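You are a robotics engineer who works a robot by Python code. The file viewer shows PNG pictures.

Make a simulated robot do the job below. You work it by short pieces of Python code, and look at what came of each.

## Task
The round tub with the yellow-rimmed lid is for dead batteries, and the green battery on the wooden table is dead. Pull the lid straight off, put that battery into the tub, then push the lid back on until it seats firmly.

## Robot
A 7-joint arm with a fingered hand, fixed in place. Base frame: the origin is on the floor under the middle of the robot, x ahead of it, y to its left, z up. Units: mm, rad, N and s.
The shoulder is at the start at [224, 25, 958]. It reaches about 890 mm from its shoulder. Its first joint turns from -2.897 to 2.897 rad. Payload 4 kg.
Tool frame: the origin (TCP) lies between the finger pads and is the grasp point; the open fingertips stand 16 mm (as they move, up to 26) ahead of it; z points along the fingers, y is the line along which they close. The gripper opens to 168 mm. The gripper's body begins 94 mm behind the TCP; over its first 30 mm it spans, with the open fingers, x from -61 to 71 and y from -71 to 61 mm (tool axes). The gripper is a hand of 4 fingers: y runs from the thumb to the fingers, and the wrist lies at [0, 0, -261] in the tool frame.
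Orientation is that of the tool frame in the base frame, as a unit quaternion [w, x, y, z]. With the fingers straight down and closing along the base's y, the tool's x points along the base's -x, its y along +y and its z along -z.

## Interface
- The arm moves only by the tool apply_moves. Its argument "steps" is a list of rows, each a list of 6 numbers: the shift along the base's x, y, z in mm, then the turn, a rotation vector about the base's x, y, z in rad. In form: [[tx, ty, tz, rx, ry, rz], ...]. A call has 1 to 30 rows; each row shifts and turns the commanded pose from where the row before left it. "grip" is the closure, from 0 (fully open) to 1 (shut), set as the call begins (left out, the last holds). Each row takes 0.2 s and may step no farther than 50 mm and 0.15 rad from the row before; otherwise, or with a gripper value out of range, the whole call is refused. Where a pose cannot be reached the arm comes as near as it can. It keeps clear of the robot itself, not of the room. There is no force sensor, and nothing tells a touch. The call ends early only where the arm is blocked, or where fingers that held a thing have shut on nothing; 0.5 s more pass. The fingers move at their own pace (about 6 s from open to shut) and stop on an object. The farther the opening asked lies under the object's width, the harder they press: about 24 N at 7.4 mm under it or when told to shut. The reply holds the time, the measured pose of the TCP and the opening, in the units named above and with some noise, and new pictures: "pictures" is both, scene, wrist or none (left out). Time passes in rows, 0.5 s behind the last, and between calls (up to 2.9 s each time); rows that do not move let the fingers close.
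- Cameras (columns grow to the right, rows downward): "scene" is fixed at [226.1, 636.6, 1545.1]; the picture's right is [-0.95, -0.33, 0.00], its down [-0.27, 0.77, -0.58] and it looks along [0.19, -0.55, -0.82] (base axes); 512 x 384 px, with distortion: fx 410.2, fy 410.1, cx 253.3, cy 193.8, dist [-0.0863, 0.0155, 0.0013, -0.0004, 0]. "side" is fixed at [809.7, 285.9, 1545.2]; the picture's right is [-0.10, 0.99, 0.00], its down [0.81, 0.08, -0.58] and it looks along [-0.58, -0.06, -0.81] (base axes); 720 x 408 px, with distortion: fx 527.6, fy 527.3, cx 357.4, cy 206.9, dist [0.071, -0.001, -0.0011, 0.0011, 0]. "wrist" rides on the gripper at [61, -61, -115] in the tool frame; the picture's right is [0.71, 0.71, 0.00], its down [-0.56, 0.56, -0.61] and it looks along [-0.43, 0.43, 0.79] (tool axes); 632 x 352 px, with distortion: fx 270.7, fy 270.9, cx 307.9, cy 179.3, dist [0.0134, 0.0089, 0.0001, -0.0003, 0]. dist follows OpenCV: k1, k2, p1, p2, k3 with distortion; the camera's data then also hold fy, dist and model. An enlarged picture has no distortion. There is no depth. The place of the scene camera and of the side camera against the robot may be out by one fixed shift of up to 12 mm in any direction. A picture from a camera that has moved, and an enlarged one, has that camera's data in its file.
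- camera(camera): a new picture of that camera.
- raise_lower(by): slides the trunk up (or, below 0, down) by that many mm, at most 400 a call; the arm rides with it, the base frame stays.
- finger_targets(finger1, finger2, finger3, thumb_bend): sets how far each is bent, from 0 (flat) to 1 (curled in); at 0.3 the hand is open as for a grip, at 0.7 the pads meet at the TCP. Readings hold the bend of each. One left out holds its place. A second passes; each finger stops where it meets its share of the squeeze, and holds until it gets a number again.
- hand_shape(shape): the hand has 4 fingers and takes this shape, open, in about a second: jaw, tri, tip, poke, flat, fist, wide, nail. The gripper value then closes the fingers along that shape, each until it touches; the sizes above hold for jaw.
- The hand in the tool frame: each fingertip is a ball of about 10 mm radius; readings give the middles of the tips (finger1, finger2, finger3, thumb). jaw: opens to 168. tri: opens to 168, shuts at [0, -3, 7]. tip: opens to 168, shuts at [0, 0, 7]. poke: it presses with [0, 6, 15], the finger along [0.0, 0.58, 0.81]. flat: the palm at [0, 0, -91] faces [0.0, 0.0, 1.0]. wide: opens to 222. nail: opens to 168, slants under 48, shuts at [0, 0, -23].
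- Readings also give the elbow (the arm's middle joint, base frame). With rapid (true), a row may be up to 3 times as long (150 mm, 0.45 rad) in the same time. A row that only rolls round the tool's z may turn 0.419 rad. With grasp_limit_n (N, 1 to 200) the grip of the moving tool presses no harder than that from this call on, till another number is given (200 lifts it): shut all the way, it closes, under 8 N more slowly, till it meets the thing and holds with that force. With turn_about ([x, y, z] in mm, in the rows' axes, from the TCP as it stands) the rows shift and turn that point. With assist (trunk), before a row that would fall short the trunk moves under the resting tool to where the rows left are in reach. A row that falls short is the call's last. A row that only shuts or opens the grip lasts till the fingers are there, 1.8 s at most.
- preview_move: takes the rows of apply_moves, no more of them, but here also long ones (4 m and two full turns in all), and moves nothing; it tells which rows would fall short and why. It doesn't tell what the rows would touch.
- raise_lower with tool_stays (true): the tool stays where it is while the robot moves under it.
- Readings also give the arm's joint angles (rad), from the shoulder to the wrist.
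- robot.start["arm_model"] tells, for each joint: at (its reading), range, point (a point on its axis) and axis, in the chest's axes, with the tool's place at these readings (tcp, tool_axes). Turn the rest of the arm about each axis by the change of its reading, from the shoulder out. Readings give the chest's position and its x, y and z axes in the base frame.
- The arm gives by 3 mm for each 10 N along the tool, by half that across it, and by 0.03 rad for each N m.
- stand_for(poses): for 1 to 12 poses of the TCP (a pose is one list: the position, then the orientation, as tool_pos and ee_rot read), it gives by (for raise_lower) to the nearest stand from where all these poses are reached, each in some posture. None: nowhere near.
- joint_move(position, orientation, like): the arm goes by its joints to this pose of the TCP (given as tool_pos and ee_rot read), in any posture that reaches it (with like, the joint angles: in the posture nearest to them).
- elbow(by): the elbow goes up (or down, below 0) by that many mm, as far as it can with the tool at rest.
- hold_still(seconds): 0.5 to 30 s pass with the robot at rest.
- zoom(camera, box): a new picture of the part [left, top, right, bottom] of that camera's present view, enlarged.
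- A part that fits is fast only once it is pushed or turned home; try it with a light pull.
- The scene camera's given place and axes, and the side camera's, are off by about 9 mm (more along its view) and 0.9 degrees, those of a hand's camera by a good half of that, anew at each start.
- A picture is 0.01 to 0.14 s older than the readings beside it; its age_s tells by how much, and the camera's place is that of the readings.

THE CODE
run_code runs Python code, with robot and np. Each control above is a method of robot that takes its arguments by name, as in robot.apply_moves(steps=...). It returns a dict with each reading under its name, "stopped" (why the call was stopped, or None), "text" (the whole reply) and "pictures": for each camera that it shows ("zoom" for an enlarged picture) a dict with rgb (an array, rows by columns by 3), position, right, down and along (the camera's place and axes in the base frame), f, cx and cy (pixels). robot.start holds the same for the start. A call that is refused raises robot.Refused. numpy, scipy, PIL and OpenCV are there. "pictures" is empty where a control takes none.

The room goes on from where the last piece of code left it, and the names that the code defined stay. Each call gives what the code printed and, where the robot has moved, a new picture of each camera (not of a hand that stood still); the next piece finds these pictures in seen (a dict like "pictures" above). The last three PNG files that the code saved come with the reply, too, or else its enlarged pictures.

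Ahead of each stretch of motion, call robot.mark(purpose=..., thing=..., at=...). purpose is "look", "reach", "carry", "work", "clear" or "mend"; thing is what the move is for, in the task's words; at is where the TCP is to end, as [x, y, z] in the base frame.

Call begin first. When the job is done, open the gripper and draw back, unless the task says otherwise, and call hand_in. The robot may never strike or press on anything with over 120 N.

Request:
begin()

```text
The code runs in /workdir/runs/start0.
time_s: 0.0
tool_pos: [470.0, 95.0, 1115.7]
ee_rot: [0.0, 0.0, 1.0, 0.0]
finger_gap: 168.1
shape: jaw
bend: [0.3, 0.3, 0.3, 0.3]
fingertips: [[93.3, 0.1, 6.6], [0.4, 93.0, 7.3], [-92.9, -0.1, 8.1], [-0.1, -93.3, 7.2]]
joint angles: [-0.152, -0.124, -0.223, 1.653, 0.0, 1.71, -1.295]
elbow: [200.0, 21.5, 1301.5]
trunk travel left (down, up): [-521.0, 69.0]
chest position: [-0.1, 1.0, 1036.4]
chest axes: [[1.0, 0.0004, 0.0], [-0.0004, 1.0, -0.0001], [0.0, 0.0001, 1.0]]
at 0 s; pictures: scene, wrist, side
```

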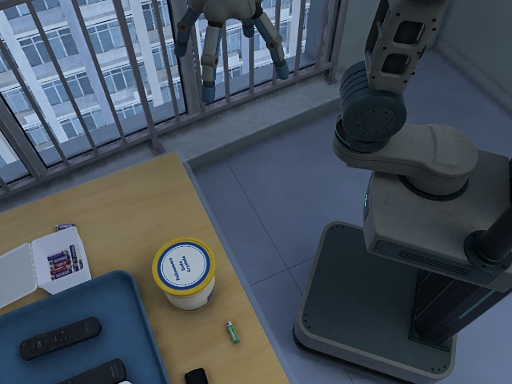

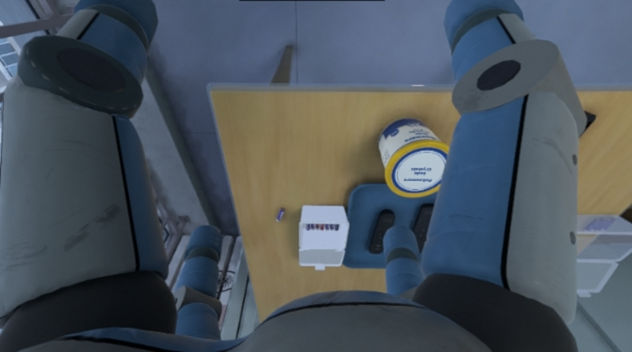

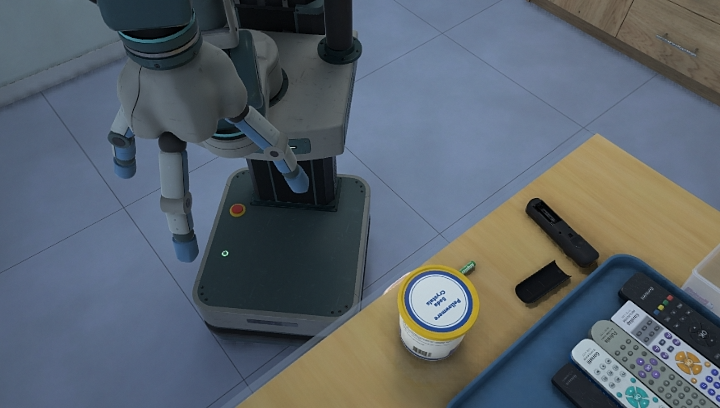

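```python
import json
from PIL import Image
print({k:(v if k not in('pictures','text') else '') for k,v in robot.start.items()})
for k,p in robot.start['pictures'].items():
    print(k,{a:(b if a!='rgb' else b.shape) for a,b in p.items()})
z1=robot.zoom(camera='scene',box=[130,220,270,360])
z2=robot.zoom(camera='side',box=[370,240,510,380])
z3=robot.zoom(camera='wrist',box=[360,100,480,220])
for i,z in enumerate([z1,z2,z3]):
    p=z['pictures']['zoom']; print({a:(b if a!='rgb' else b.shape) for a,b in p.items()})
    Image.fromarray(p['rgb']).save(f'z{i}.png')
```

```text
{'stopped': None, 'text': '', 'time_s': 0.0, 'tool_pos': [470.0, 95.0, 1115.7], 'ee_rot': [0.0, 0.0, 1.0, 0.0], 'finger_gap': 168.1, 'shape': 'jaw', 'bend': [0.3, 0.3, 0.3, 0.3], 'fingertips': [[93.3, 0.1, 6.6], [0.4, 93.0, 7.3], [-92.9, -0.1, 8.1], [-0.1, -93.3, 7.2]], 'joint angles': [-0.152, -0.124, -0.223, 1.653, 0.0, 1.71, -1.295], 'elbow': [200.0, 21.5, 1301.5], 'trunk travel left (down, up)': [-521.0, 69.0], 'chest position': [-0.1, 1.0, 1036.4], 'chest axes': [[1.0, 0.0004, 0.0], [-0.0004, 1.0, -0.0001], [0.0, 0.0001, 1.0]], 'pictures': '', 'arm_model': {'at': [-0.15254, -0.12444, -0.22253, 1.65335, 0.00035, 1.71095, -1.29451], 'range': [[-2.86234, 2.86234], [-2.35619, 2.35619], [-1.46608, 2.05949], [0.03491, 2.56563], [-1.46608, 1.46608], [-2.00713, 2.00713], [-3.00197, 3.00197]], 'point': [[60.0, -0.1, -159.7], [224.1, 25.1, -79.7], [224.1, 25.1, 0.1], [202.1, 18.9, 263.8], [398.7, 74.8, 328.9], [470.1, 95.0, 339.4], [470.0, 95.0, 269.4]], 'axis': [[0.0, 0.0001, -1.0], [0.0, 0.0001, -1.0], [-0.2735, 0.9619, 0.0001], [-0.2735, 0.9619, 0.0001], [0.1342, 0.0382, -0.9902], [-0.2731, 0.962, 0.0001], [-0.0001, 0.0001, -1.0]], 'slides': [False, False, False, False, False, False, False], 'tcp': [470.0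, 95.1, 78.6], 'tool_axes': [[-1.0, -0.0004, 0.0001], [-0.0004, 1.0, 0.0001], [-0.0001, 0.0001, -1.0]]}}
scene {'position': array([ 226.1,  636.6, 1545.1]), 'right': array([-0.9454, -0.3258,  0.    ]), 'down': array([-0.2658,  0.7713, -0.5784]), 'along': array([ 0.1885, -0.5468, -0.8158]), 'f': 410.2, 'cx': 253.3, 'cy': 193.8, 'fy': 410.1, 'dist': array([-0.0863,  0.0155,  0.0013, -0.0004,  0.    ]), 'model': 'radial', 'age_s': 0.02, 'rgb': (384, 512, 3)}
wrist {'position': array([ 408.9,   35.2, 1231.2]), 'right': array([-7.086e-01,  7.056e-01,  4.000e-04]), 'down': array([0.5567, 0.5585, 0.6149]), 'along': array([ 0.4337,  0.436 , -0.7886]), 'f': 270.7, 'cx': 307.9, 'cy': 179.3, 'fy': 270.9, 'dist': array([ 0.0134,  0.0089,  0.0001, -0.0003,  0.    ]), 'model': 'radial', 'age_s': 0.027, 'rgb': (352, 632, 3)}
side {'position': array([ 809.7,  285.9, 1545.2]), 'right': array([-0.1013,  0.9949,  0.    ]), 'down': array([ 0.8075,  0.0822, -0.5841]), 'along': array([-0.5811, -0.0592, -0.8117]), 'f': 527.6, 'cx': 357.4, 'cy': 206.9, 'fy': 527.3, 'dist': array([ 0.071 , -0.001 , -0.0011,  0.0011,  0.    ]), 'model': 'radial', 'age_s': 0.029, 'rgb': (408, 720, 3)}
{'position': array([ 226.1,  636.6, 1545.1]), 'right': array([-0.9454, -0.3258,  0.    ]), 'down': array([-0.2658,  0.7713, -0.5784]), 'along': array([ 0.1885, -0.5468, -0.8158]), 'f': 1098.6, 'cx': 401.7, 'cy': -70.3, 'age_s': 0.02, 'rgb': (384, 512, 3)}
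{'position': array([ 809.7,  285.9, 1545.2]), 'right': array([-0.1013,  0.9949,  0.    ]), 'down': array([ 0.8075,  0.0822, -0.5841]), 'along': array([-0.5811, -0.0592, -0.8117]), 'f': 1559.9, 'cx': 117.4, 'cy': -97.4, 'age_s': 0.029, 'rgb': (411, 720, 3)}
{'position': array([ 408.9,   35.2, 1231.2]), 'right': array([-7.086e-01,  7.056e-01,  4.000e-04]), 'down': array([0.5567, 0.5585, 0.6149]), 'along': array([ 0.4337,  0.436 , -0.7886]), 'f': 793.8, 'cx': -11.0, 'cy': 232.0, 'age_s': 0.027, 'rgb': (351, 632, 3)}
at 0 s; pictures: z0.png, z1.png, z2.png
```

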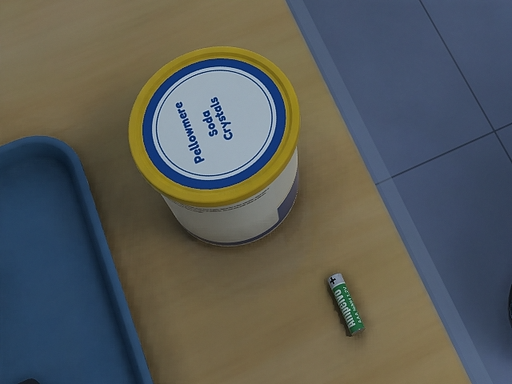

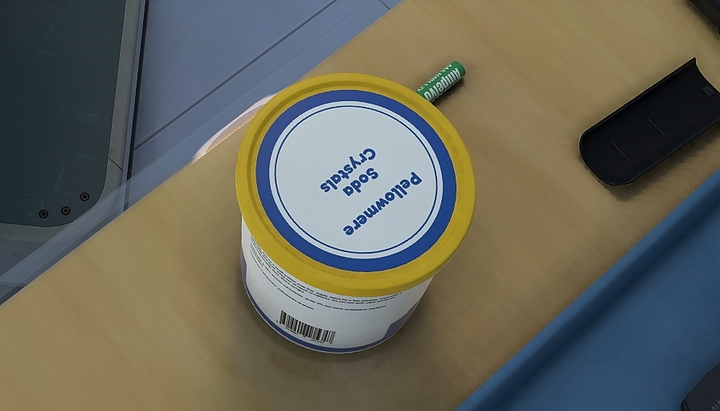

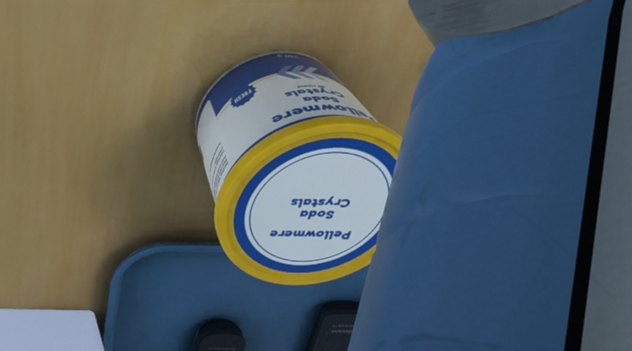

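```python
import cv2
from scipy.optimize import least_squares
from scipy.spatial.transform import Rotation as R
def ray(p,u,v):
    if 'dist' in p:
        K=np.array([[p['f'],0,p['cx']],[0,p.get('fy',p['f']),p['cy']],[0,0,1]])
        x,y=cv2.undistortPoints(np.array([[[u,v]]],float),K,np.array(p['dist'])).ravel()
    else:
        x,y=(u-p['cx'])/p['f'],(v-p['cy'])/p['f']
    d=np.array(p['along'])+x*np.array(p['right'])+y*np.array(p['down'])
    return np.array(p['position']),d/np.linalg.norm(d)
def proj(p,P):
    P=np.atleast_2d(P)-np.array(p['position'])
    c=np.stack([P@p['right'],P@p['down'],P@p['along']],1)
    if 'dist' in p:
        K=np.array([[p['f'],0,p['cx']],[0,p.get('fy',p['f']),p['cy']],[0,0,1]])
        return cv2.projectPoints(c,np.zeros(3),np.zeros(3),K,np.array(p['dist']))[0].reshape(-1,2)
    return np.stack([p['f']*c[:,0]/c[:,2]+p['cx'],p['f']*c[:,1]/c[:,2]+p['cy']],1)
def onz(p,u,v,z):
    o,d=ray(p,u,v); return o+d*(z-o[2])/d[2]
def tri(rs):
    A=np.zeros((3,3));b=np.zeros(3)
    for o,d in rs:
        M=np.eye(3)-np.outer(d,d);A+=M;b+=M@o
    P=np.linalg.solve(A,b)
    return P,[round(float(np.linalg.norm(np.cross(P-o,d))),1) for o,d in rs]
def Z(cam,box,name,s=1):
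    p=robot.zoom(camera=cam,box=box)['pictures']['zoom']
    im=Image.fromarray(p['rgb'])
    if s!=1: im=im.resize((int(im.width*s),int(im.height*s)),Image.BICUBIC)
    im.save(name); return p
np.set_printoptions(precision=2,suppress=True)
zs=Z('scene',[135,230,240,315],'a.png',2)
zd=Z('side',[385,255,495,370],'b.png',2)
zw=Z('wrist',[370,112,460,202],'c.png',2)
A0,B0,C0=[z['pictures']['zoom'] for z in (z1,z2,z3)]
print(tri([ray(A0,213,124),ray(B0,358,181),ray(C0,318,214)]))
print(tri([ray(A0,213,124),ray(B0,358,181)]))
print(tri([ray(A0,357,331),ray(B0,459,67)]))
```

```text
(array([463.77, 369.47, 850.78]), [7.6, 2.6, 6.4])
(array([460.29, 367.37, 841.35]), [2.7, 2.7])
(array([329.04, 439.66, 736.63]), [1.4, 1.4])
at 0 s; pictures: a.png, b.png, c.png
```

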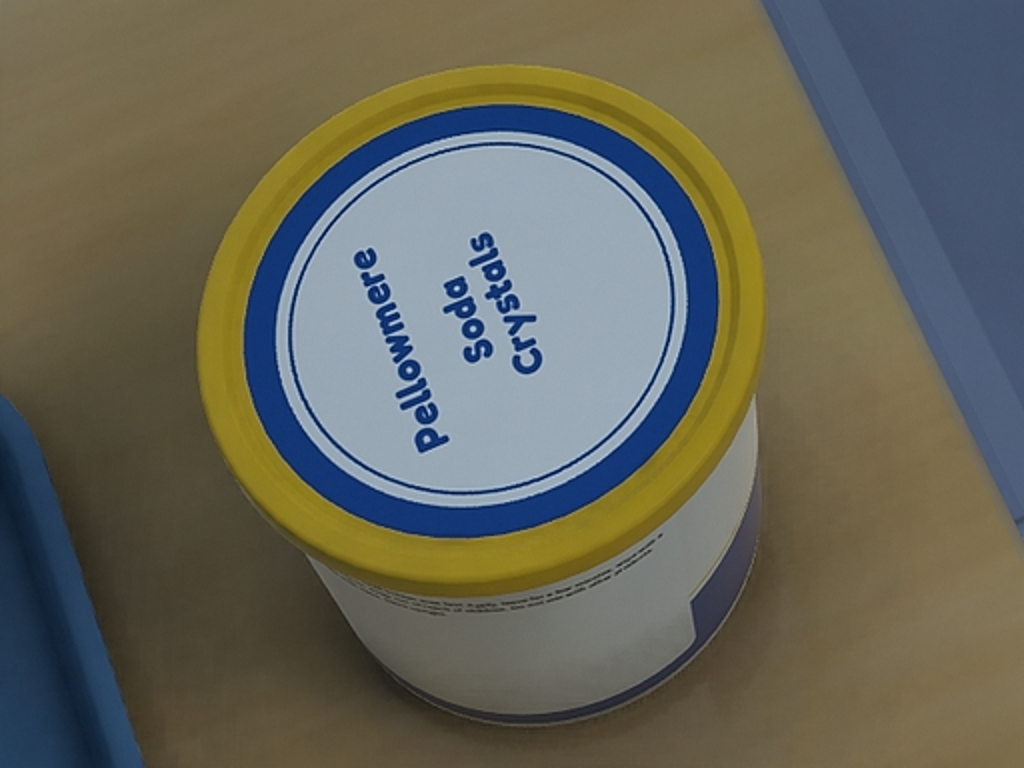

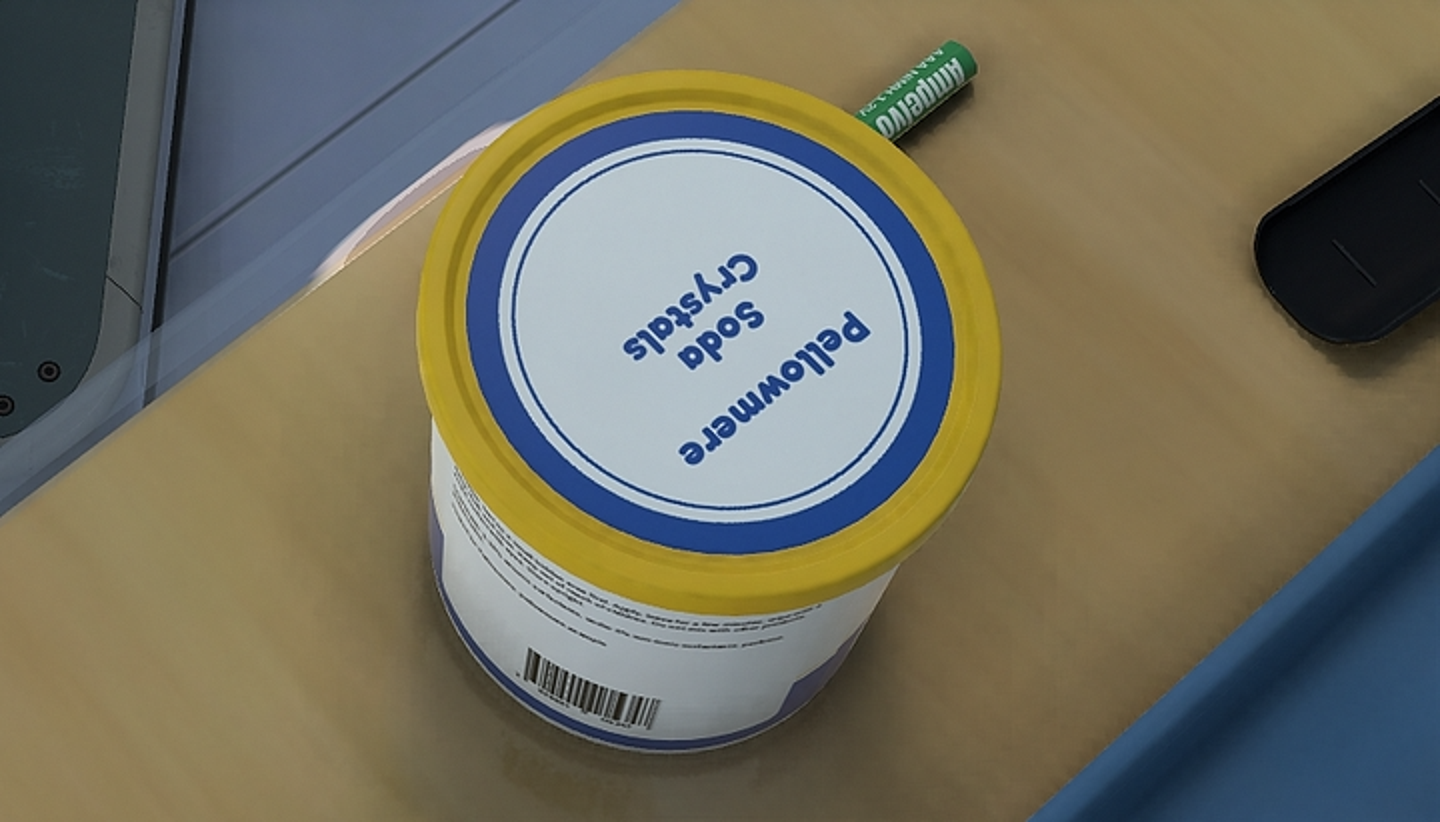

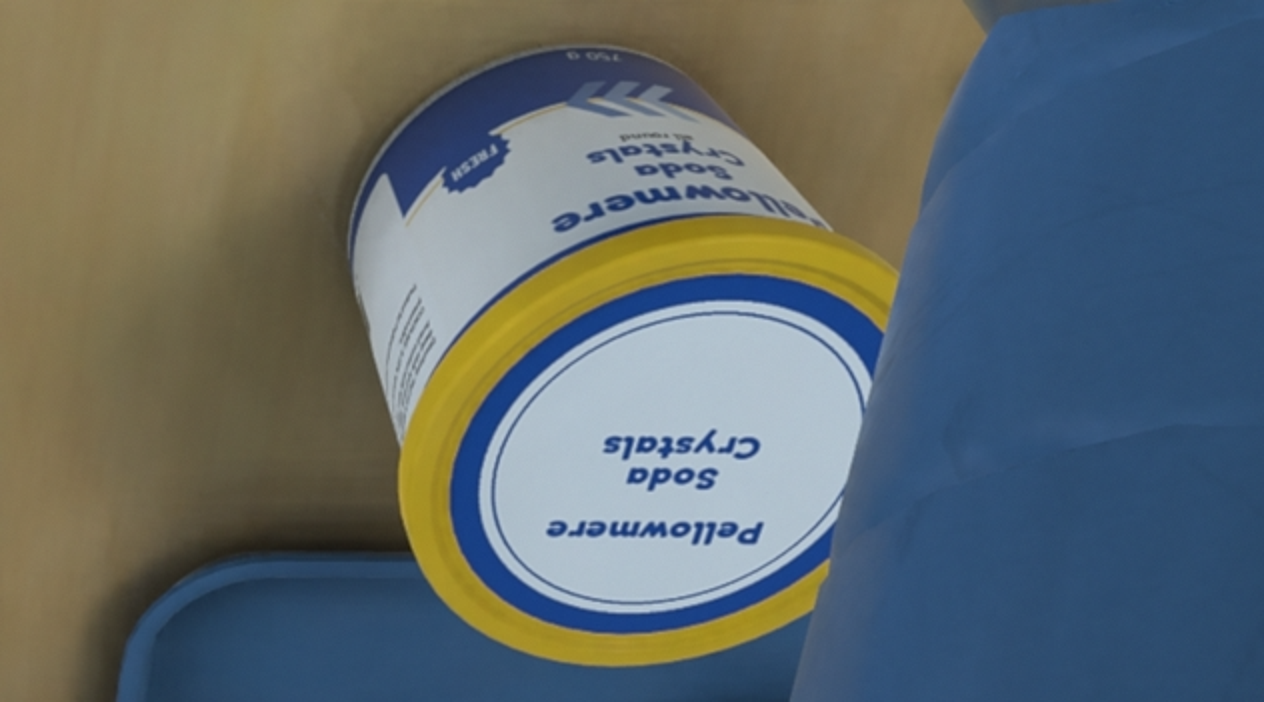

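```python
f1=Z('scene',[160,0,305,110],'a.png',2)
f2=Z('side',[70,125,330,272],'b.png',2)
f3=Z('wrist',[160,200,440,352],'c.png',2)
T0=np.array(robot.start['tool_pos']);R0=R.from_quat([0,1,0,0]).as_matrix()
tips0=T0+np.array(robot.start['fingertips'])@R0.T
print(tips0)
for p in (f1,f2,f3): print(proj(p,tips0)*2, p['f']*2*10/np.linalg.norm(tips0-p['position'],axis=1))
```

```text
[[ 376.7   95.1 1109.1]
 [ 469.6  188.  1108.4]
 [ 562.9   94.9 1107.6]
 [ 470.1    1.7 1108.5]]
[[791.99 501.83]
 [298.25 660.74]
 [110.94 357.14]
 [567.32 224.81]] [38.59 40.86 35.49 33.96]
[[ 887.47  -72.12]
 [1253.36  311.9 ]
 [ 630.29  693.19]
 [ 295.95  236.84]] [45.93 52.57 54.99 47.52]
[[1402.78 -758.33]
 [1085.52  197.66]
 [ 234.39  193.38]
 [ -90.23 -762.79]] [87.81 59.8  59.49 86.94]
at 0 s; pictures: a.png, b.png, c.png
```

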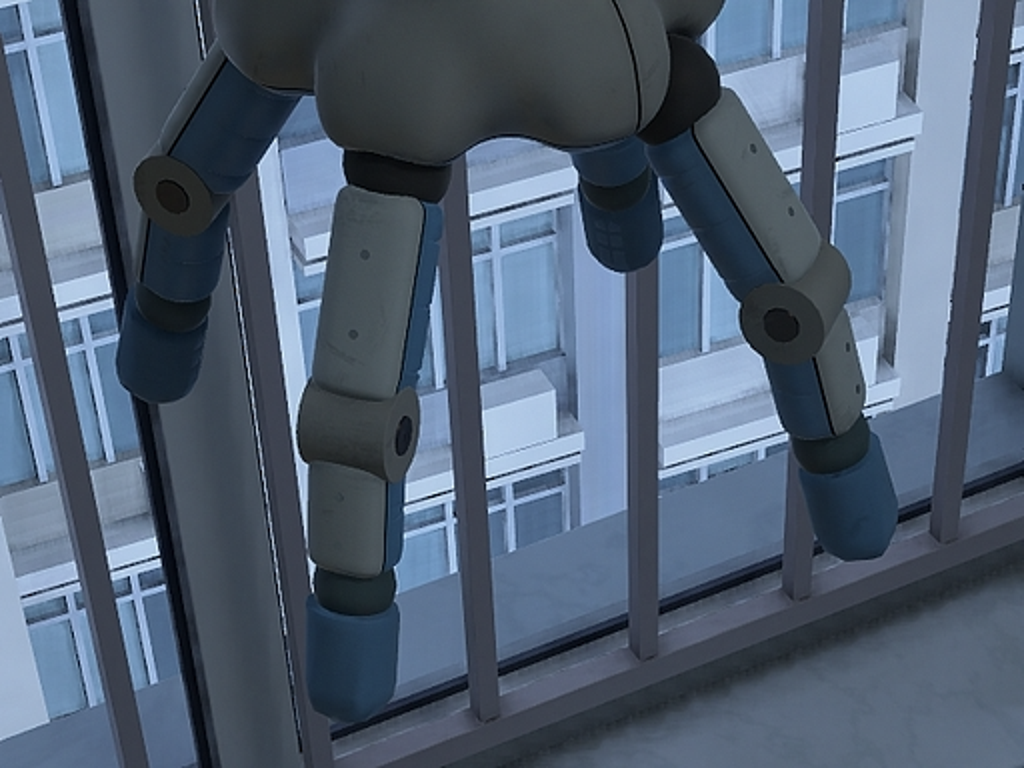

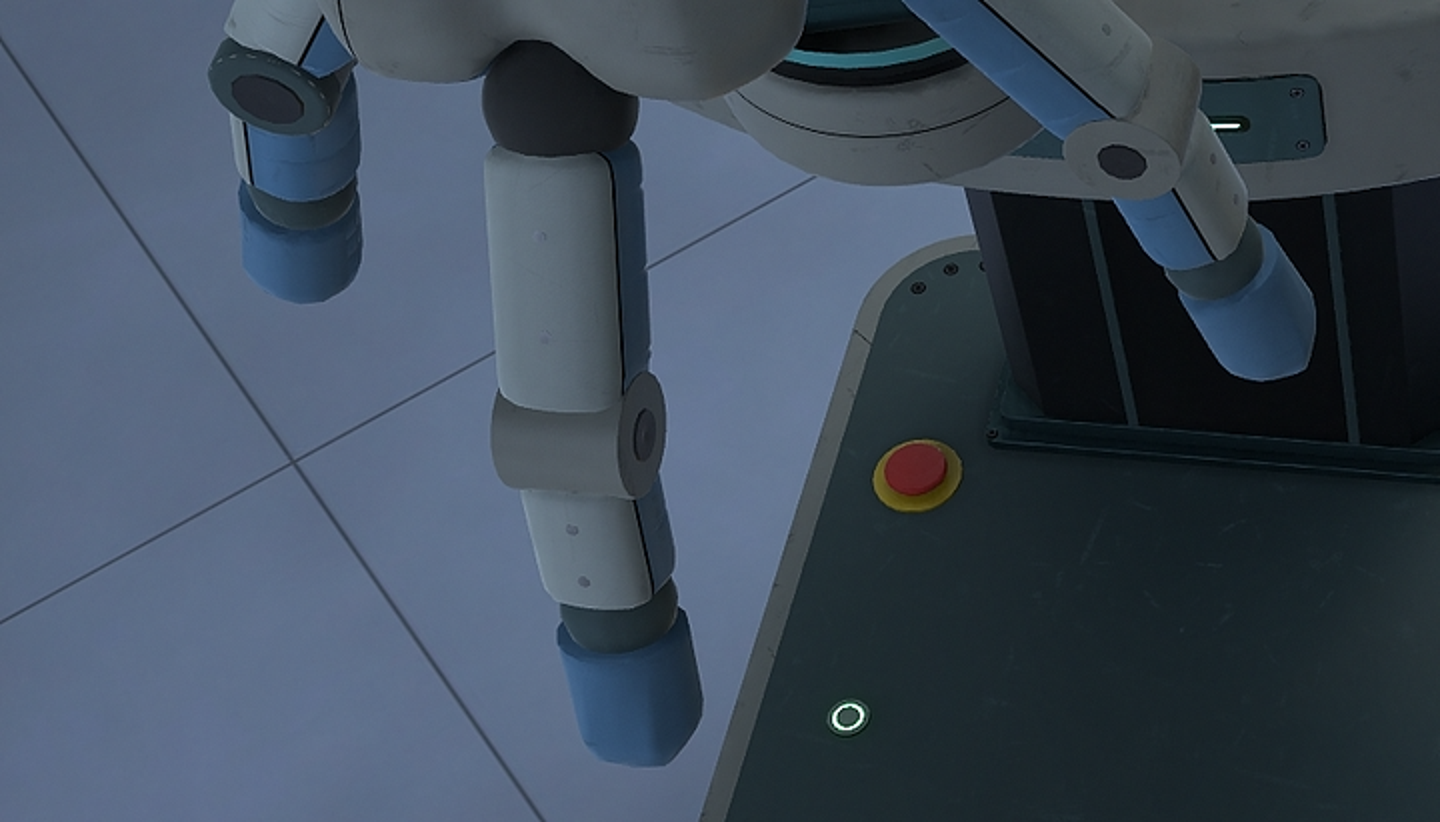

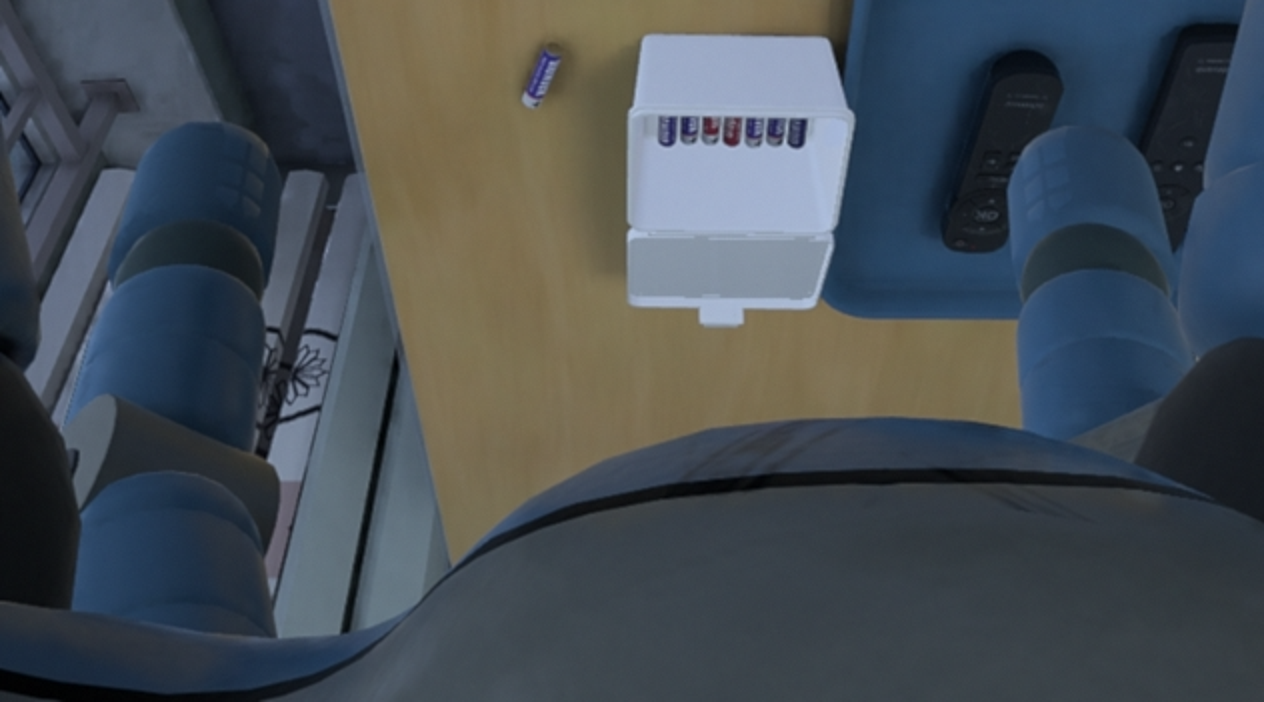

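```python
g1=Z('scene',[0,140,256,332],'a.png',2)
g2=Z('wrist',[190,60,470,280],'b.png',2)
g3=Z('scene',[270,200,512,384],'c.png',2)
```

```text
at 0 s; pictures: a.png, b.png, c.png
```

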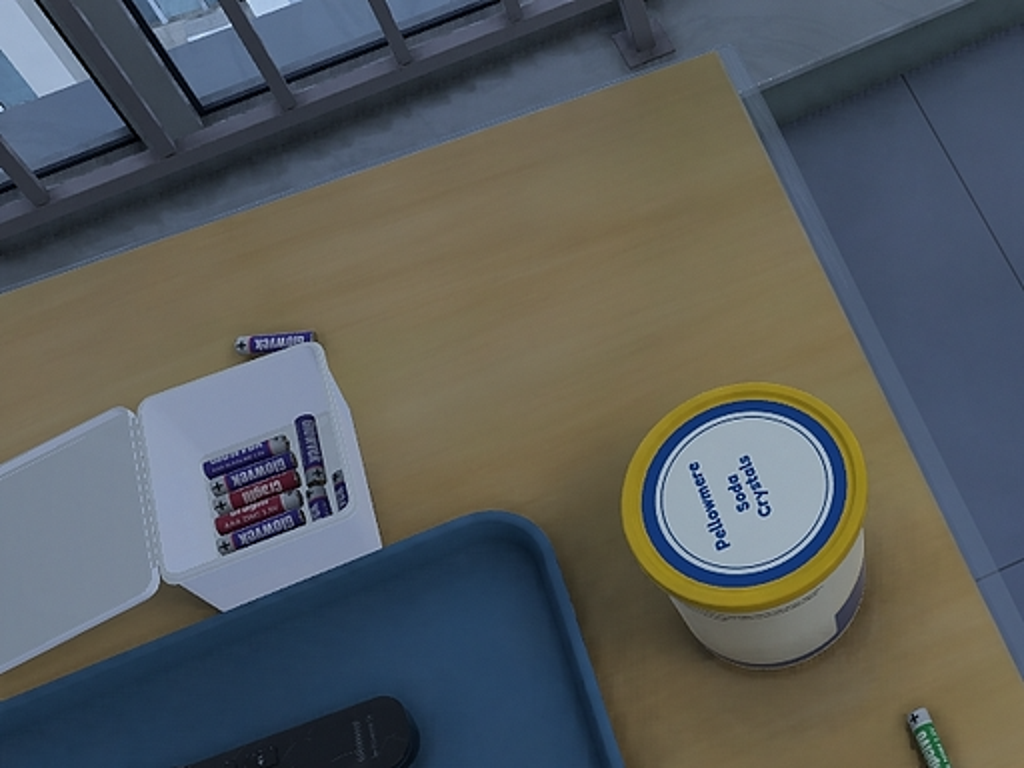

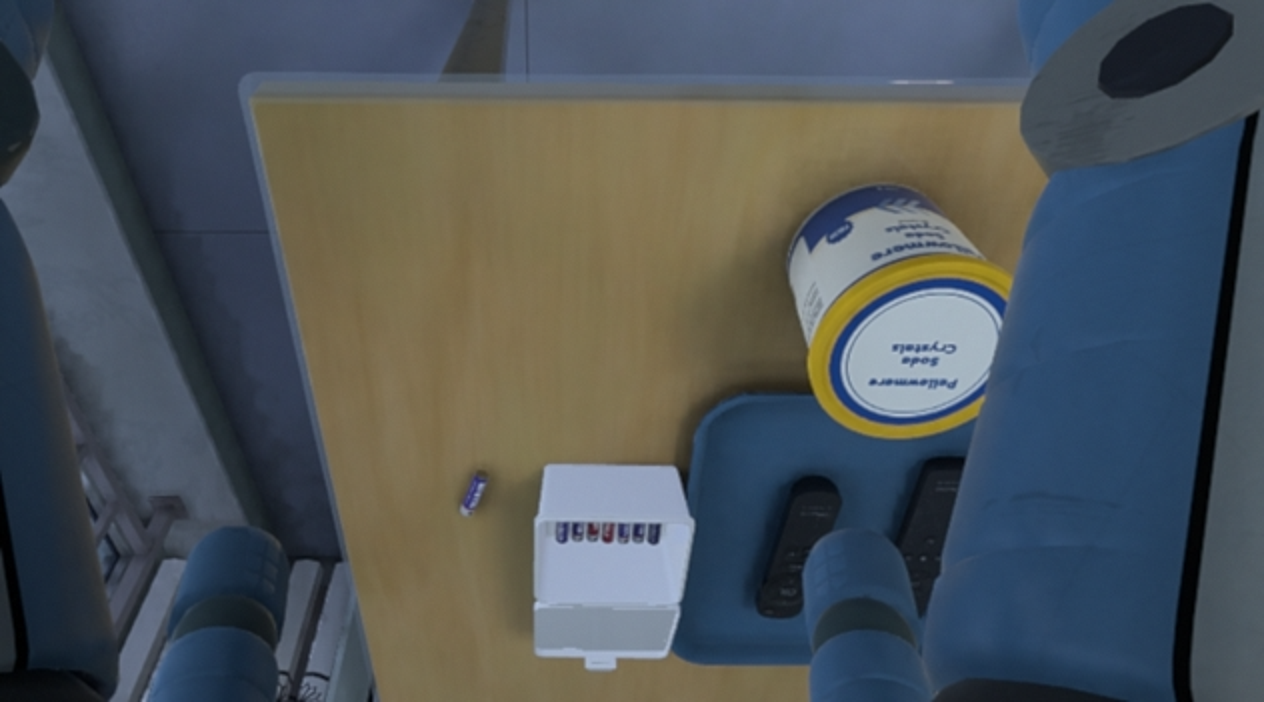

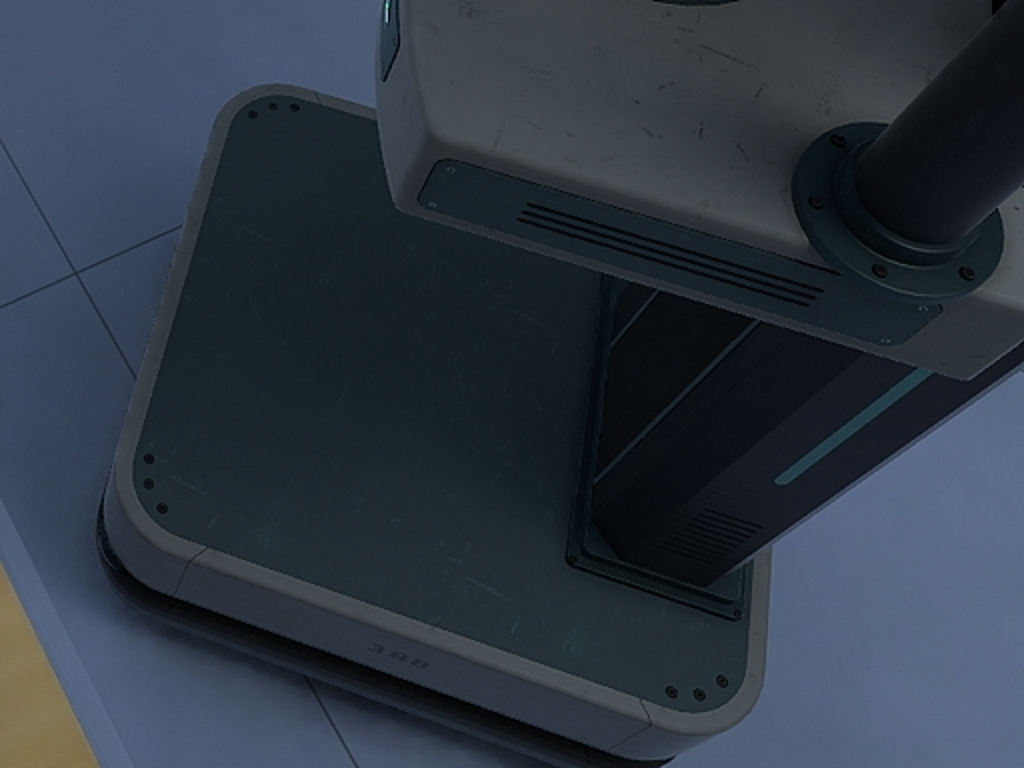

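```python
g4=Z('side',[100,150,480,365],'a.png',2)
g5=Z('scene',[175,305,280,384],'b.png',2)
g6=Z('side',[440,180,660,320],'c.png',2)
```

```text
at 0 s; pictures: a.png, b.png, c.png
```

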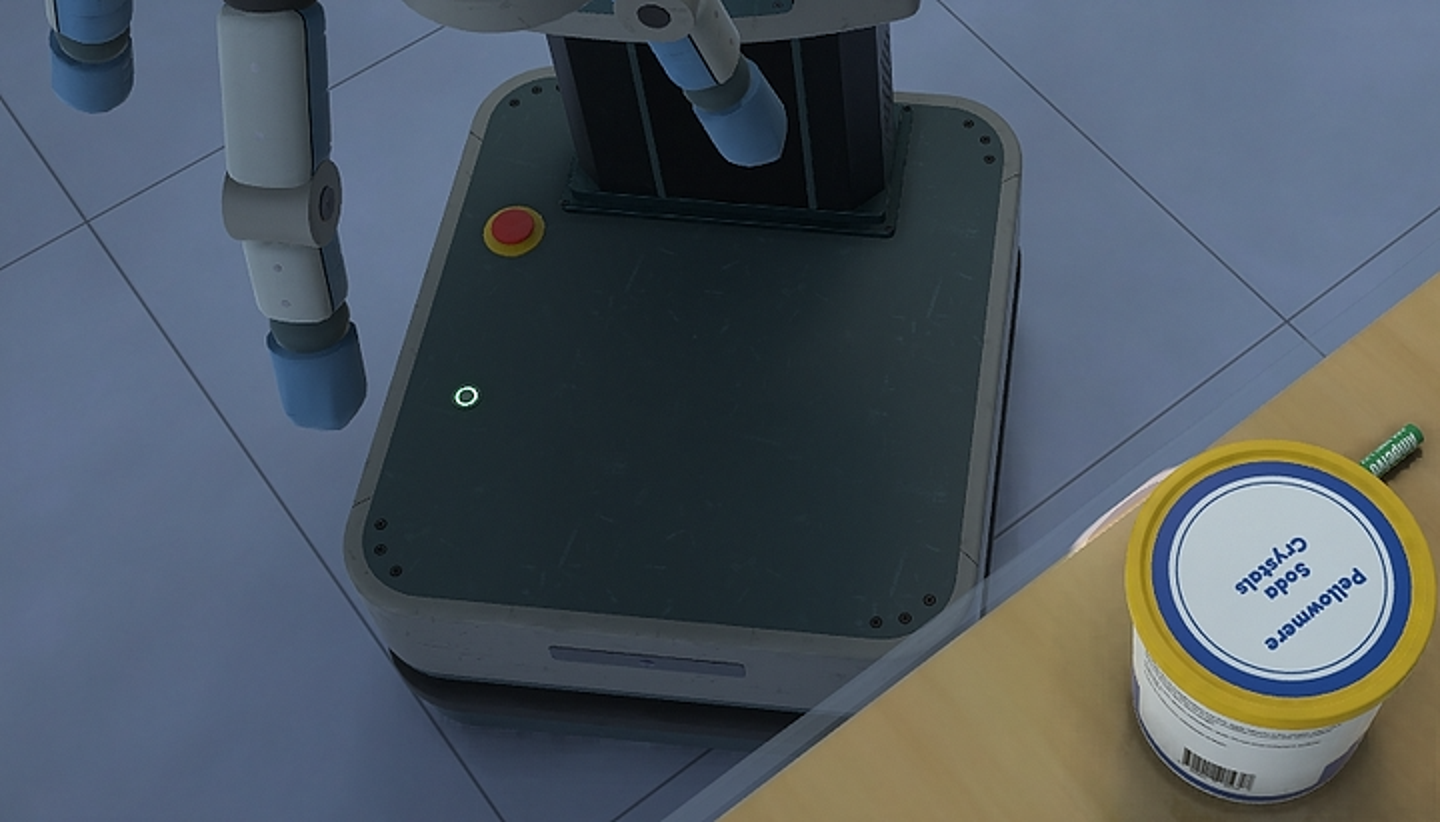

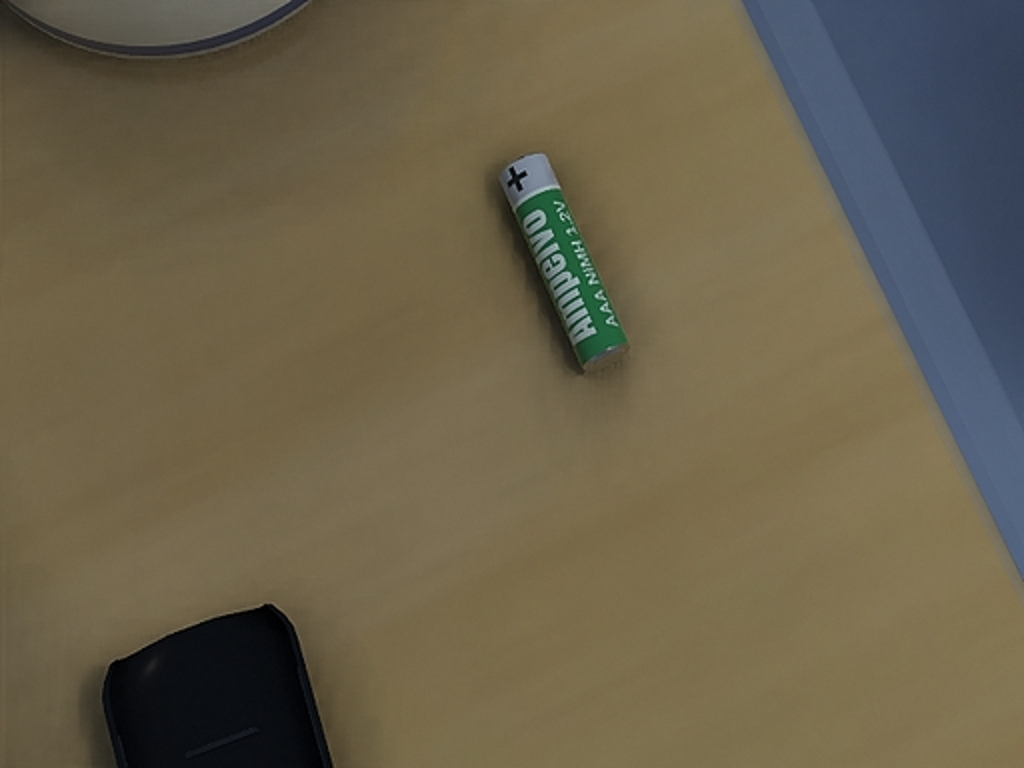

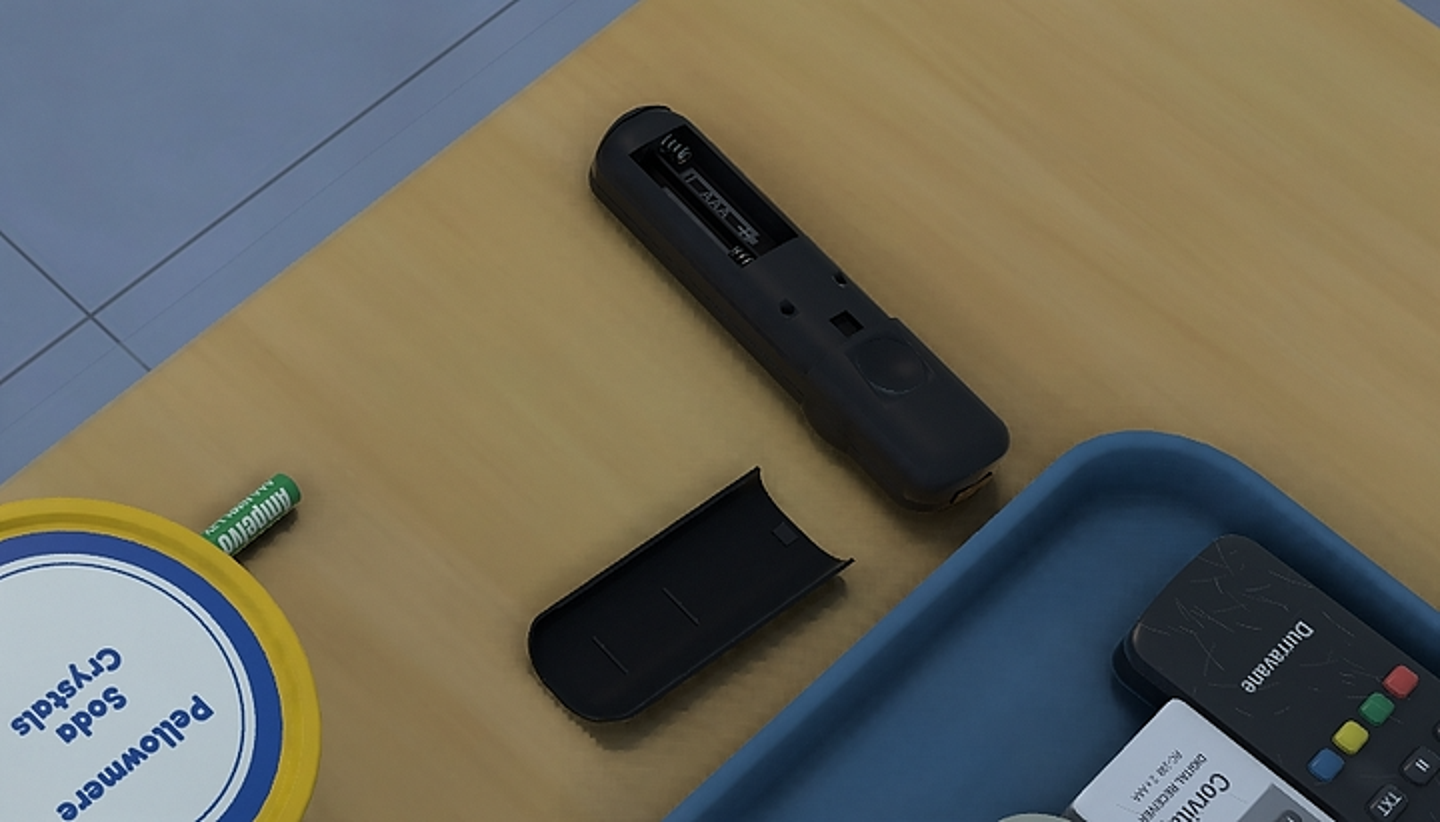

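```python
from scipy.ndimage import map_coordinates, gaussian_filter
def h(u,v,s=2): return ((u+0.5)/s-0.5,(v+0.5)/s-0.5)
print(onz(g3,*h(76,273),0),onz(g4,*h(88,221),0),onz(g4,*h(1286,321),0))
def ringpts(p,C,r0,r1,n=90,kind='by',thr=0.12):
    # find blue->yellow transition going outward
    im=p['rgb'].astype(float)
    f=gaussian_filter((im[...,0]-im[...,2])/(im[...,0]+im[...,2]+10),0.6)
    out=[]
    for a in np.linspace(0,2*np.pi,n,endpoint=False):
        rr=np.linspace(r0,r1,200)
        uv=proj(p,C+np.stack([rr*np.cos(a),rr*np.sin(a),0*rr],1))
        if uv.min()<1 or uv[:,0].max()>im.shape[1]-2 or uv[:,1].max()>im.shape[0]-2: continue
        s=map_coordinates(f,[uv[:,1],uv[:,0]],order=1)
        i0=np.argmin(s)
        if s[i0]>-0.3 or s[i0:].max()<0.4: continue
        mid=(s[i0]+s[i0:].max())/2
        j=i0+np.argmax(s[i0:]>mid)
        out.append(uv[j])
    return np.array(out)
rings=[]
for cam,p,c in (('scene',zs,(481,319)),('side',zd,(710,329)),('wrist',zw,(683,460))):
    C=onz(p,*h(*c),848); q=ringpts(p,C,40,58); rings.append((cam,p,q))
    W=np.array([onz(p,u,v,848) for u,v in q])
    s=least_squares(lambda x:np.hypot(W[:,0]-x[0],W[:,1]-x[1])-x[2],[*C[:2],48],loss='soft_l1',f_scale=.3)
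    print(cam,len(q),s.x,np.std(s.fun))
def corr(p,cam,x):
    # x: 6 params; translation and rotvec in the camera's own axes
    M=np.stack([p['right'],p['down'],p['along']],1)
    M2=M@R.from_rotvec(x[3:6]).as_matrix()
    q=dict(p);q['position']=np.array(p['position'])+M@x[:3]
    q['right'],q['down'],q['along']=M2[:,0],M2[:,1],M2[:,2]
    return q
known=[('scene',f1,h(853,516),tips0[0],2),('scene',f1,h(352,678),tips0[1],2),('scene',f1,h(160,364),tips0[2],2),('scene',f1,h(622,234),tips0[3],2),
('side',f2,h(1260,324),tips0[1],3),('side',f2,h(637,708),tips0[2],3),('side',f2,h(302,250),tips0[3],3),
('wrist',f3,h(1078,190),tips0[1],4),('wrist',f3,h(210,185),tips0[2],4)]
screws=[('side',g4,1,-1,[(380,523),(380,549),(396,571)]),('scene',g3,1,-1,[(294,107),(273,105),(252,115)]),
('side',g4,1,1,[(929,600),(905,618),(876,622)]),('scene',g3,1,1,[(162,509),(149,484),(149,458)]),
('side',g4,-1,1,[(989,159),(985,139),(968,124)]),('scene',g3,-1,1,[(671,692),(699,694),(722,681)]),('side',g4,-1,-1,[(514,103),(537,90)])]
free={'corner':[('scene',g1,h(717,52),1.5),('wrist',g2,h(251,97),1.5)],
'cover':[('scene',g5,h(222,742),1.5),('side',g6,h(610,654),1.5)],
'battA':[('scene',g5,h(580,335),2),('side',g6,h(284,497),2)],
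'P':[('scene',zs,h(446,442),1),('side',zd,h(852,312),1),('wrist',zw,h(761,523),1)],
'box1':[('scene',g1,h(319,343),2),('wrist',g2,h(536,519),2)],
'box2':[('scene',g1,h(138,402),2),('wrist',g2,h(535,601),2)],
'box3':[('scene',g1,h(163,582),2),('wrist',g2,h(681,603),2)],
}
CI={'scene':0,'side':6,'wrist':12}
def solve(verbose=True):
    names=list(free)
    x0=np.r_[np.zeros(18),np.zeros(3),[462,368,848,48],[0,190,200,215,230,200,195,180]]
    x0=np.r_[x0,np.concatenate([tri([ray(o[1],*o[2]) for o in free[n]])[0] for n in names])]
    def res(x,split=False):
        c=lambda cam,p:corr(p,cam,x[CI[cam]:CI[cam]+6])
        out={}
        sh=x[18:21];pr=[sh/6]
        for cam,p in(('scene',f1),('side',f2)):
            M=np.stack([p['right'],p['down'],p['along']],1);k=CI[cam]
            pr+= [(x[k:k+3]-M.T@sh)/np.array([4.5,4.5,7]),x[k+3:k+6]/0.009]
        pr+=[x[12:15]/np.array([2.5,2.5,4]),x[15:18]/0.005]
        out['prior']=np.concatenate(pr)
        out['known']=np.concatenate([(proj(c(cam,p),P)[0]-uv)/s for cam,p,uv,P,s in known])
        L=x[21:25];rr=[]
        for cam,p,q in rings:
            pp=c(cam,p);d=pp['along']+np.outer((q[:,0]-p['cx'])/p['f'],pp['right'])+np.outer((q[:,1]-p['cy'])/p['f'],pp['down'])
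            W=pp['position']+d*((L[2]-pp['position'][2])/d[:,2])[:,None]
            rr.append((np.hypot(W[:,0]-L[0],W[:,1]-L[1])-L[3])/0.8)
        out['ring']=np.concatenate(rr)
        S=x[25:33];rr=[]
        for cam,p,sx,sy,uvs in screws:
            for i,uv in enumerate(uvs):
                rr.append((proj(c(cam,p),np.array([S[0]+sx*S[2+i],sy*S[5+i],S[1]]))[0]-h(*uv))/0.8)
        out['screw']=np.concatenate(rr)
        for i,n in enumerate(names):
            out[n]=np.concatenate([(proj(c(cam,p),x[33+3*i:36+3*i])[0]-uv)/s for cam,p,uv,s in free[n]])
        return out if split else np.concatenate(list(out.values()))
    s=least_squares(res,x0,x_scale='jac',loss='soft_l1',f_scale=2)
    sd=np.sqrt(np.diag(np.linalg.inv(s.jac.T@s.jac)))
    if verbose:
        for cam,k in CI.items(): print(cam,s.x[k:k+3],np.degrees(s.x[k+3:k+6]))
        print('shift',s.x[18:21],'lid',s.x[21:25],sd[21:25],'screws',s.x[25:33])
        for i,n in enumerate(names): print(n,s.x[33+3*i:36+3*i],sd[33+3*i:36+3*i])
        for k,v in res(s.x,True).items(): print(k, v if len(v)<45 else np.std(v))
    return s.x
X=solve()
def C(cam,p): return corr(p,cam,X[CI[cam]:CI[cam]+6])
```

```text
[327.3  -89.67   0.  ] [-210.29 -654.17    0.  ] [-212.16  467.98    0.  ]
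scene 90 [457.03 365.29  49.47] 0.03962528188781435
side 90 [463.21 367.48  48.84] 0.06787048235471571
wrist 69 [467.89 374.07  50.03] 0.043971901025950576
scene [ 12.3  -11.62  13.53] [-0.25 -1.74 -1.54]
side [ 0.61 -4.56  1.93] [ 0.12 -0.23 -1.61]
wrist [0.66 2.02 1.69] [ 0.05  0.89 -0.53]
shift [-4.8  -6.08  0.76] lid [459.69 366.43 862.83  48.14] [0.98 1.65 1.55 0.26] screws [ 15.7  270.07 189.45 208.57 221.04 193.57 184.27 168.45]
corner [659.18  43.71 743.67] [3.66 2.59 6.06]
cover [371.42 525.48 759.23] [1.49 2.66 2.61]
battA [336.57 433.67 765.14] [1.61 2.23 2.82]
P [453.7  394.16 862.98] [1.03 1.79 1.62]
box1 [733.26 351.51 809.38] [3.56 2.55 4.52]
box2 [800.39 416.25 809.15] [4.21 2.75 4.75]
box3 [720.26 493.79 812.41] [3.56 2.92 4.46]
prior [-0.8  -1.01  0.13  1.29 -1.73  1.67 -0.49 -3.36 -2.98  1.37  0.06 -0.09
  0.24 -0.45 -3.12  0.27  0.81  0.42  0.19  3.12 -1.86]
known [-0.81  1.7  -3.14 -0.18  1.08 -0.55  2.67 -0.21  0.87  1.54 -1.21 -1.31
  1.24 -3.18 -2.03  0.14 -0.96 -0.4 ]
ring 0.1564265618956438
screw [-2.3   0.73  0.72  0.84  1.34 -1.03 -0.7  -1.77 -2.12  0.58 -0.24  0.53
 -2.56 -5.29  1.54 -1.62  3.57  4.63  4.9  -1.73  0.45  1.39 -5.34  2.41
  1.59 -0.5  -1.3  -0.49 -1.66  0.03  0.58  2.04  0.99 -0.84 -0.84 -2.12
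  1.26  2.15 -2.35 -0.29]
corner [ 2.05  0.89 -0.96  1.38]
cover [-0.13  0.09 -0.2  -0.12]
battA [ 0.14 -0.11  0.22  0.15]
P [-0.45 -0.02 -0.65  0.55  1.17 -0.13]
box1 [-0.2  -0.16  0.21 -0.27]
box2 [ 0.09  0.09 -0.12  0.15]
box3 [ 0.22  0.17 -0.28  0.36]
at 0 s; pictures: none, as the robot has not moved
```

```python
sc={}
for cam,p,sx,sy,uvs in screws[:-1]:
    for i,uv in enumerate(uvs): sc.setdefault(f's{sx}{sy}{i}',[]).append((cam,p,h(*uv),0.7))
free.update(sc)
def solve(verbose=True):
    names=list(free)
    x0=np.r_[np.zeros(18),np.zeros(3),[462,368,848,48]]
    x0=np.r_[x0,np.concatenate([tri([ray(o[1],*o[2]) for o in free[n]])[0] for n in names])]
    def res(x,split=False):
        c=lambda cam,p:corr(p,cam,x[CI[cam]:CI[cam]+6])
        out={}
        sh=x[18:21];pr=[sh/6]
        for cam,p in(('scene',f1),('side',f2)):
            M=np.stack([p['right'],p['down'],p['along']],1);k=CI[cam]
            pr+= [(x[k:k+3]-M.T@sh)/np.array([4.5,4.5,7]),x[k+3:k+6]/0.009]
        pr+=[x[12:15]/np.array([2.5,2.5,4]),x[15:18]/0.005]
        out['prior']=np.concatenate(pr)
        out['known']=np.concatenate([(proj(c(cam,p),P)[0]-uv)/s for cam,p,uv,P,s in known])
        L=x[21:25];rr=[]
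        for cam,p,q in rings:
            pp=c(cam,p);d=pp['along']+np.outer((q[:,0]-p['cx'])/p['f'],pp['right'])+np.outer((q[:,1]-p['cy'])/p['f'],pp['down'])
            W=pp['position']+d*((L[2]-pp['position'][2])/d[:,2])[:,None]
            rr.append((np.hypot(W[:,0]-L[0],W[:,1]-L[1])-L[3])/1.0)
        out['ring']=np.concatenate(rr)
        for i,n in enumerate(names):
            out[n]=np.concatenate([(proj(c(cam,p),x[25+3*i:28+3*i])[0]-uv)/s for cam,p,uv,s in free[n]])
        return out if split else np.concatenate(list(out.values()))
    s=least_squares(res,x0,x_scale='jac',loss='soft_l1',f_scale=2)
    sd=np.sqrt(np.diag(np.linalg.inv(s.jac.T@s.jac)))
    if verbose:
        for cam,k in CI.items(): print(cam,s.x[k:k+3],np.degrees(s.x[k+3:k+6]))
        print('shift',s.x[18:21],'lid',s.x[21:25],sd[21:25])
        o=res(s.x,True)
        for i,n in enumerate(names): print(n,s.x[25+3*i:28+3*i],sd[25+3*i:28+3*i],o[n])
        for k in ('prior','known'): print(k,o[k])
        print(np.std(o['ring']))
    return s.x
X=solve()
```

```text
scene [-8.5  -5.62  9.77] [ 0.04 -0.35 -0.38]
side [-3.17  0.83 -2.23] [0.3  0.26 0.1 ]
wrist [1.87 1.75 2.95] [-0.03  0.08 -0.08]
shift [ 5.   -2.89  0.29] lid [466.28 366.47 859.9   48.33] [1.12 1.51 1.61 0.23]
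corner [656.92  39.35 747.51] [2.86 2.36 5.18] [ 0.31  0.18 -0.19  0.24]
cover [382.07 527.9  754.01] [1.76 2.46 2.93] [ 0. -0.  0.  0.]
battA [344.28 436.74 760.87] [1.7  2.14 3.19] [ 0.19 -0.15  0.29  0.21]
P [461.01 394.51 859.74] [1.2  1.64 1.68] [-0.14  0.2  -0.66  0.33  0.6   0.22]
box1 [736.92 344.76 810.65] [3.45 2.52 4.52] [-0.44 -0.36  0.48 -0.6 ]
box2 [804.33 407.72 811.11] [3.92 2.66 4.61] [-0.07 -0.07  0.1  -0.12]
box3 [727.49 487.15 812.9 ] [3.41 2.75 4.38] [ 0.19  0.15 -0.25  0.31]
s1-10 [ 187.9  -195.18  262.57] [ 4.27  6.17 12.31] [ 0.18  0.19  0.23 -0.25]
s1-11 [ 206.81 -190.67  261.34] [ 4.15  6.09 12.27] [-0.21 -0.21 -0.26  0.28]
s1-12 [ 222.21 -174.98  260.63] [ 4.03  5.89 12.16] [ 0.03  0.03  0.04 -0.05]
s110 [206.7  197.26 258.7 ] [ 3.67  3.3  10.78] [ 0.2   0.17  0.22 -0.2 ]
s111 [221.71 182.08 259.05] [ 3.59  3.31 10.74] [-0.03 -0.02 -0.03  0.03]
s112 [227.3  162.65 260.68] [ 3.56  3.37 10.75] [-0.12 -0.1  -0.13  0.12]
s-110 [-180.74  202.81  260.23] [ 7.43  4.3  13.4 ] [ 0.01  0.01  0.01 -0.01]
s-111 [-199.83  197.78  261.47] [ 7.68  4.38 13.55] [ 0.01  0.01  0.01 -0.01]
s-112 [-215.77  182.26  259.34] [ 7.92  4.52 13.74] [-0.1  -0.1  -0.09  0.09]
prior [ 0.83 -0.48  0.05 -1.05 -0.42  1.07  0.08 -0.68 -0.73  0.05 -0.62  0.11
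  0.58  0.51  0.19  0.75  0.7   0.74 -0.1   0.29 -0.27]
known [-0.41  0.1  -0.21 -0.57  0.17  0.52  0.03 -0.05 -0.33  0.08  0.22 -0.44
 -0.02  0.19 -0.    0.12  0.44  0.09]
0.05002475459360805
at 0 s; pictures: none, as the robot has not moved
```

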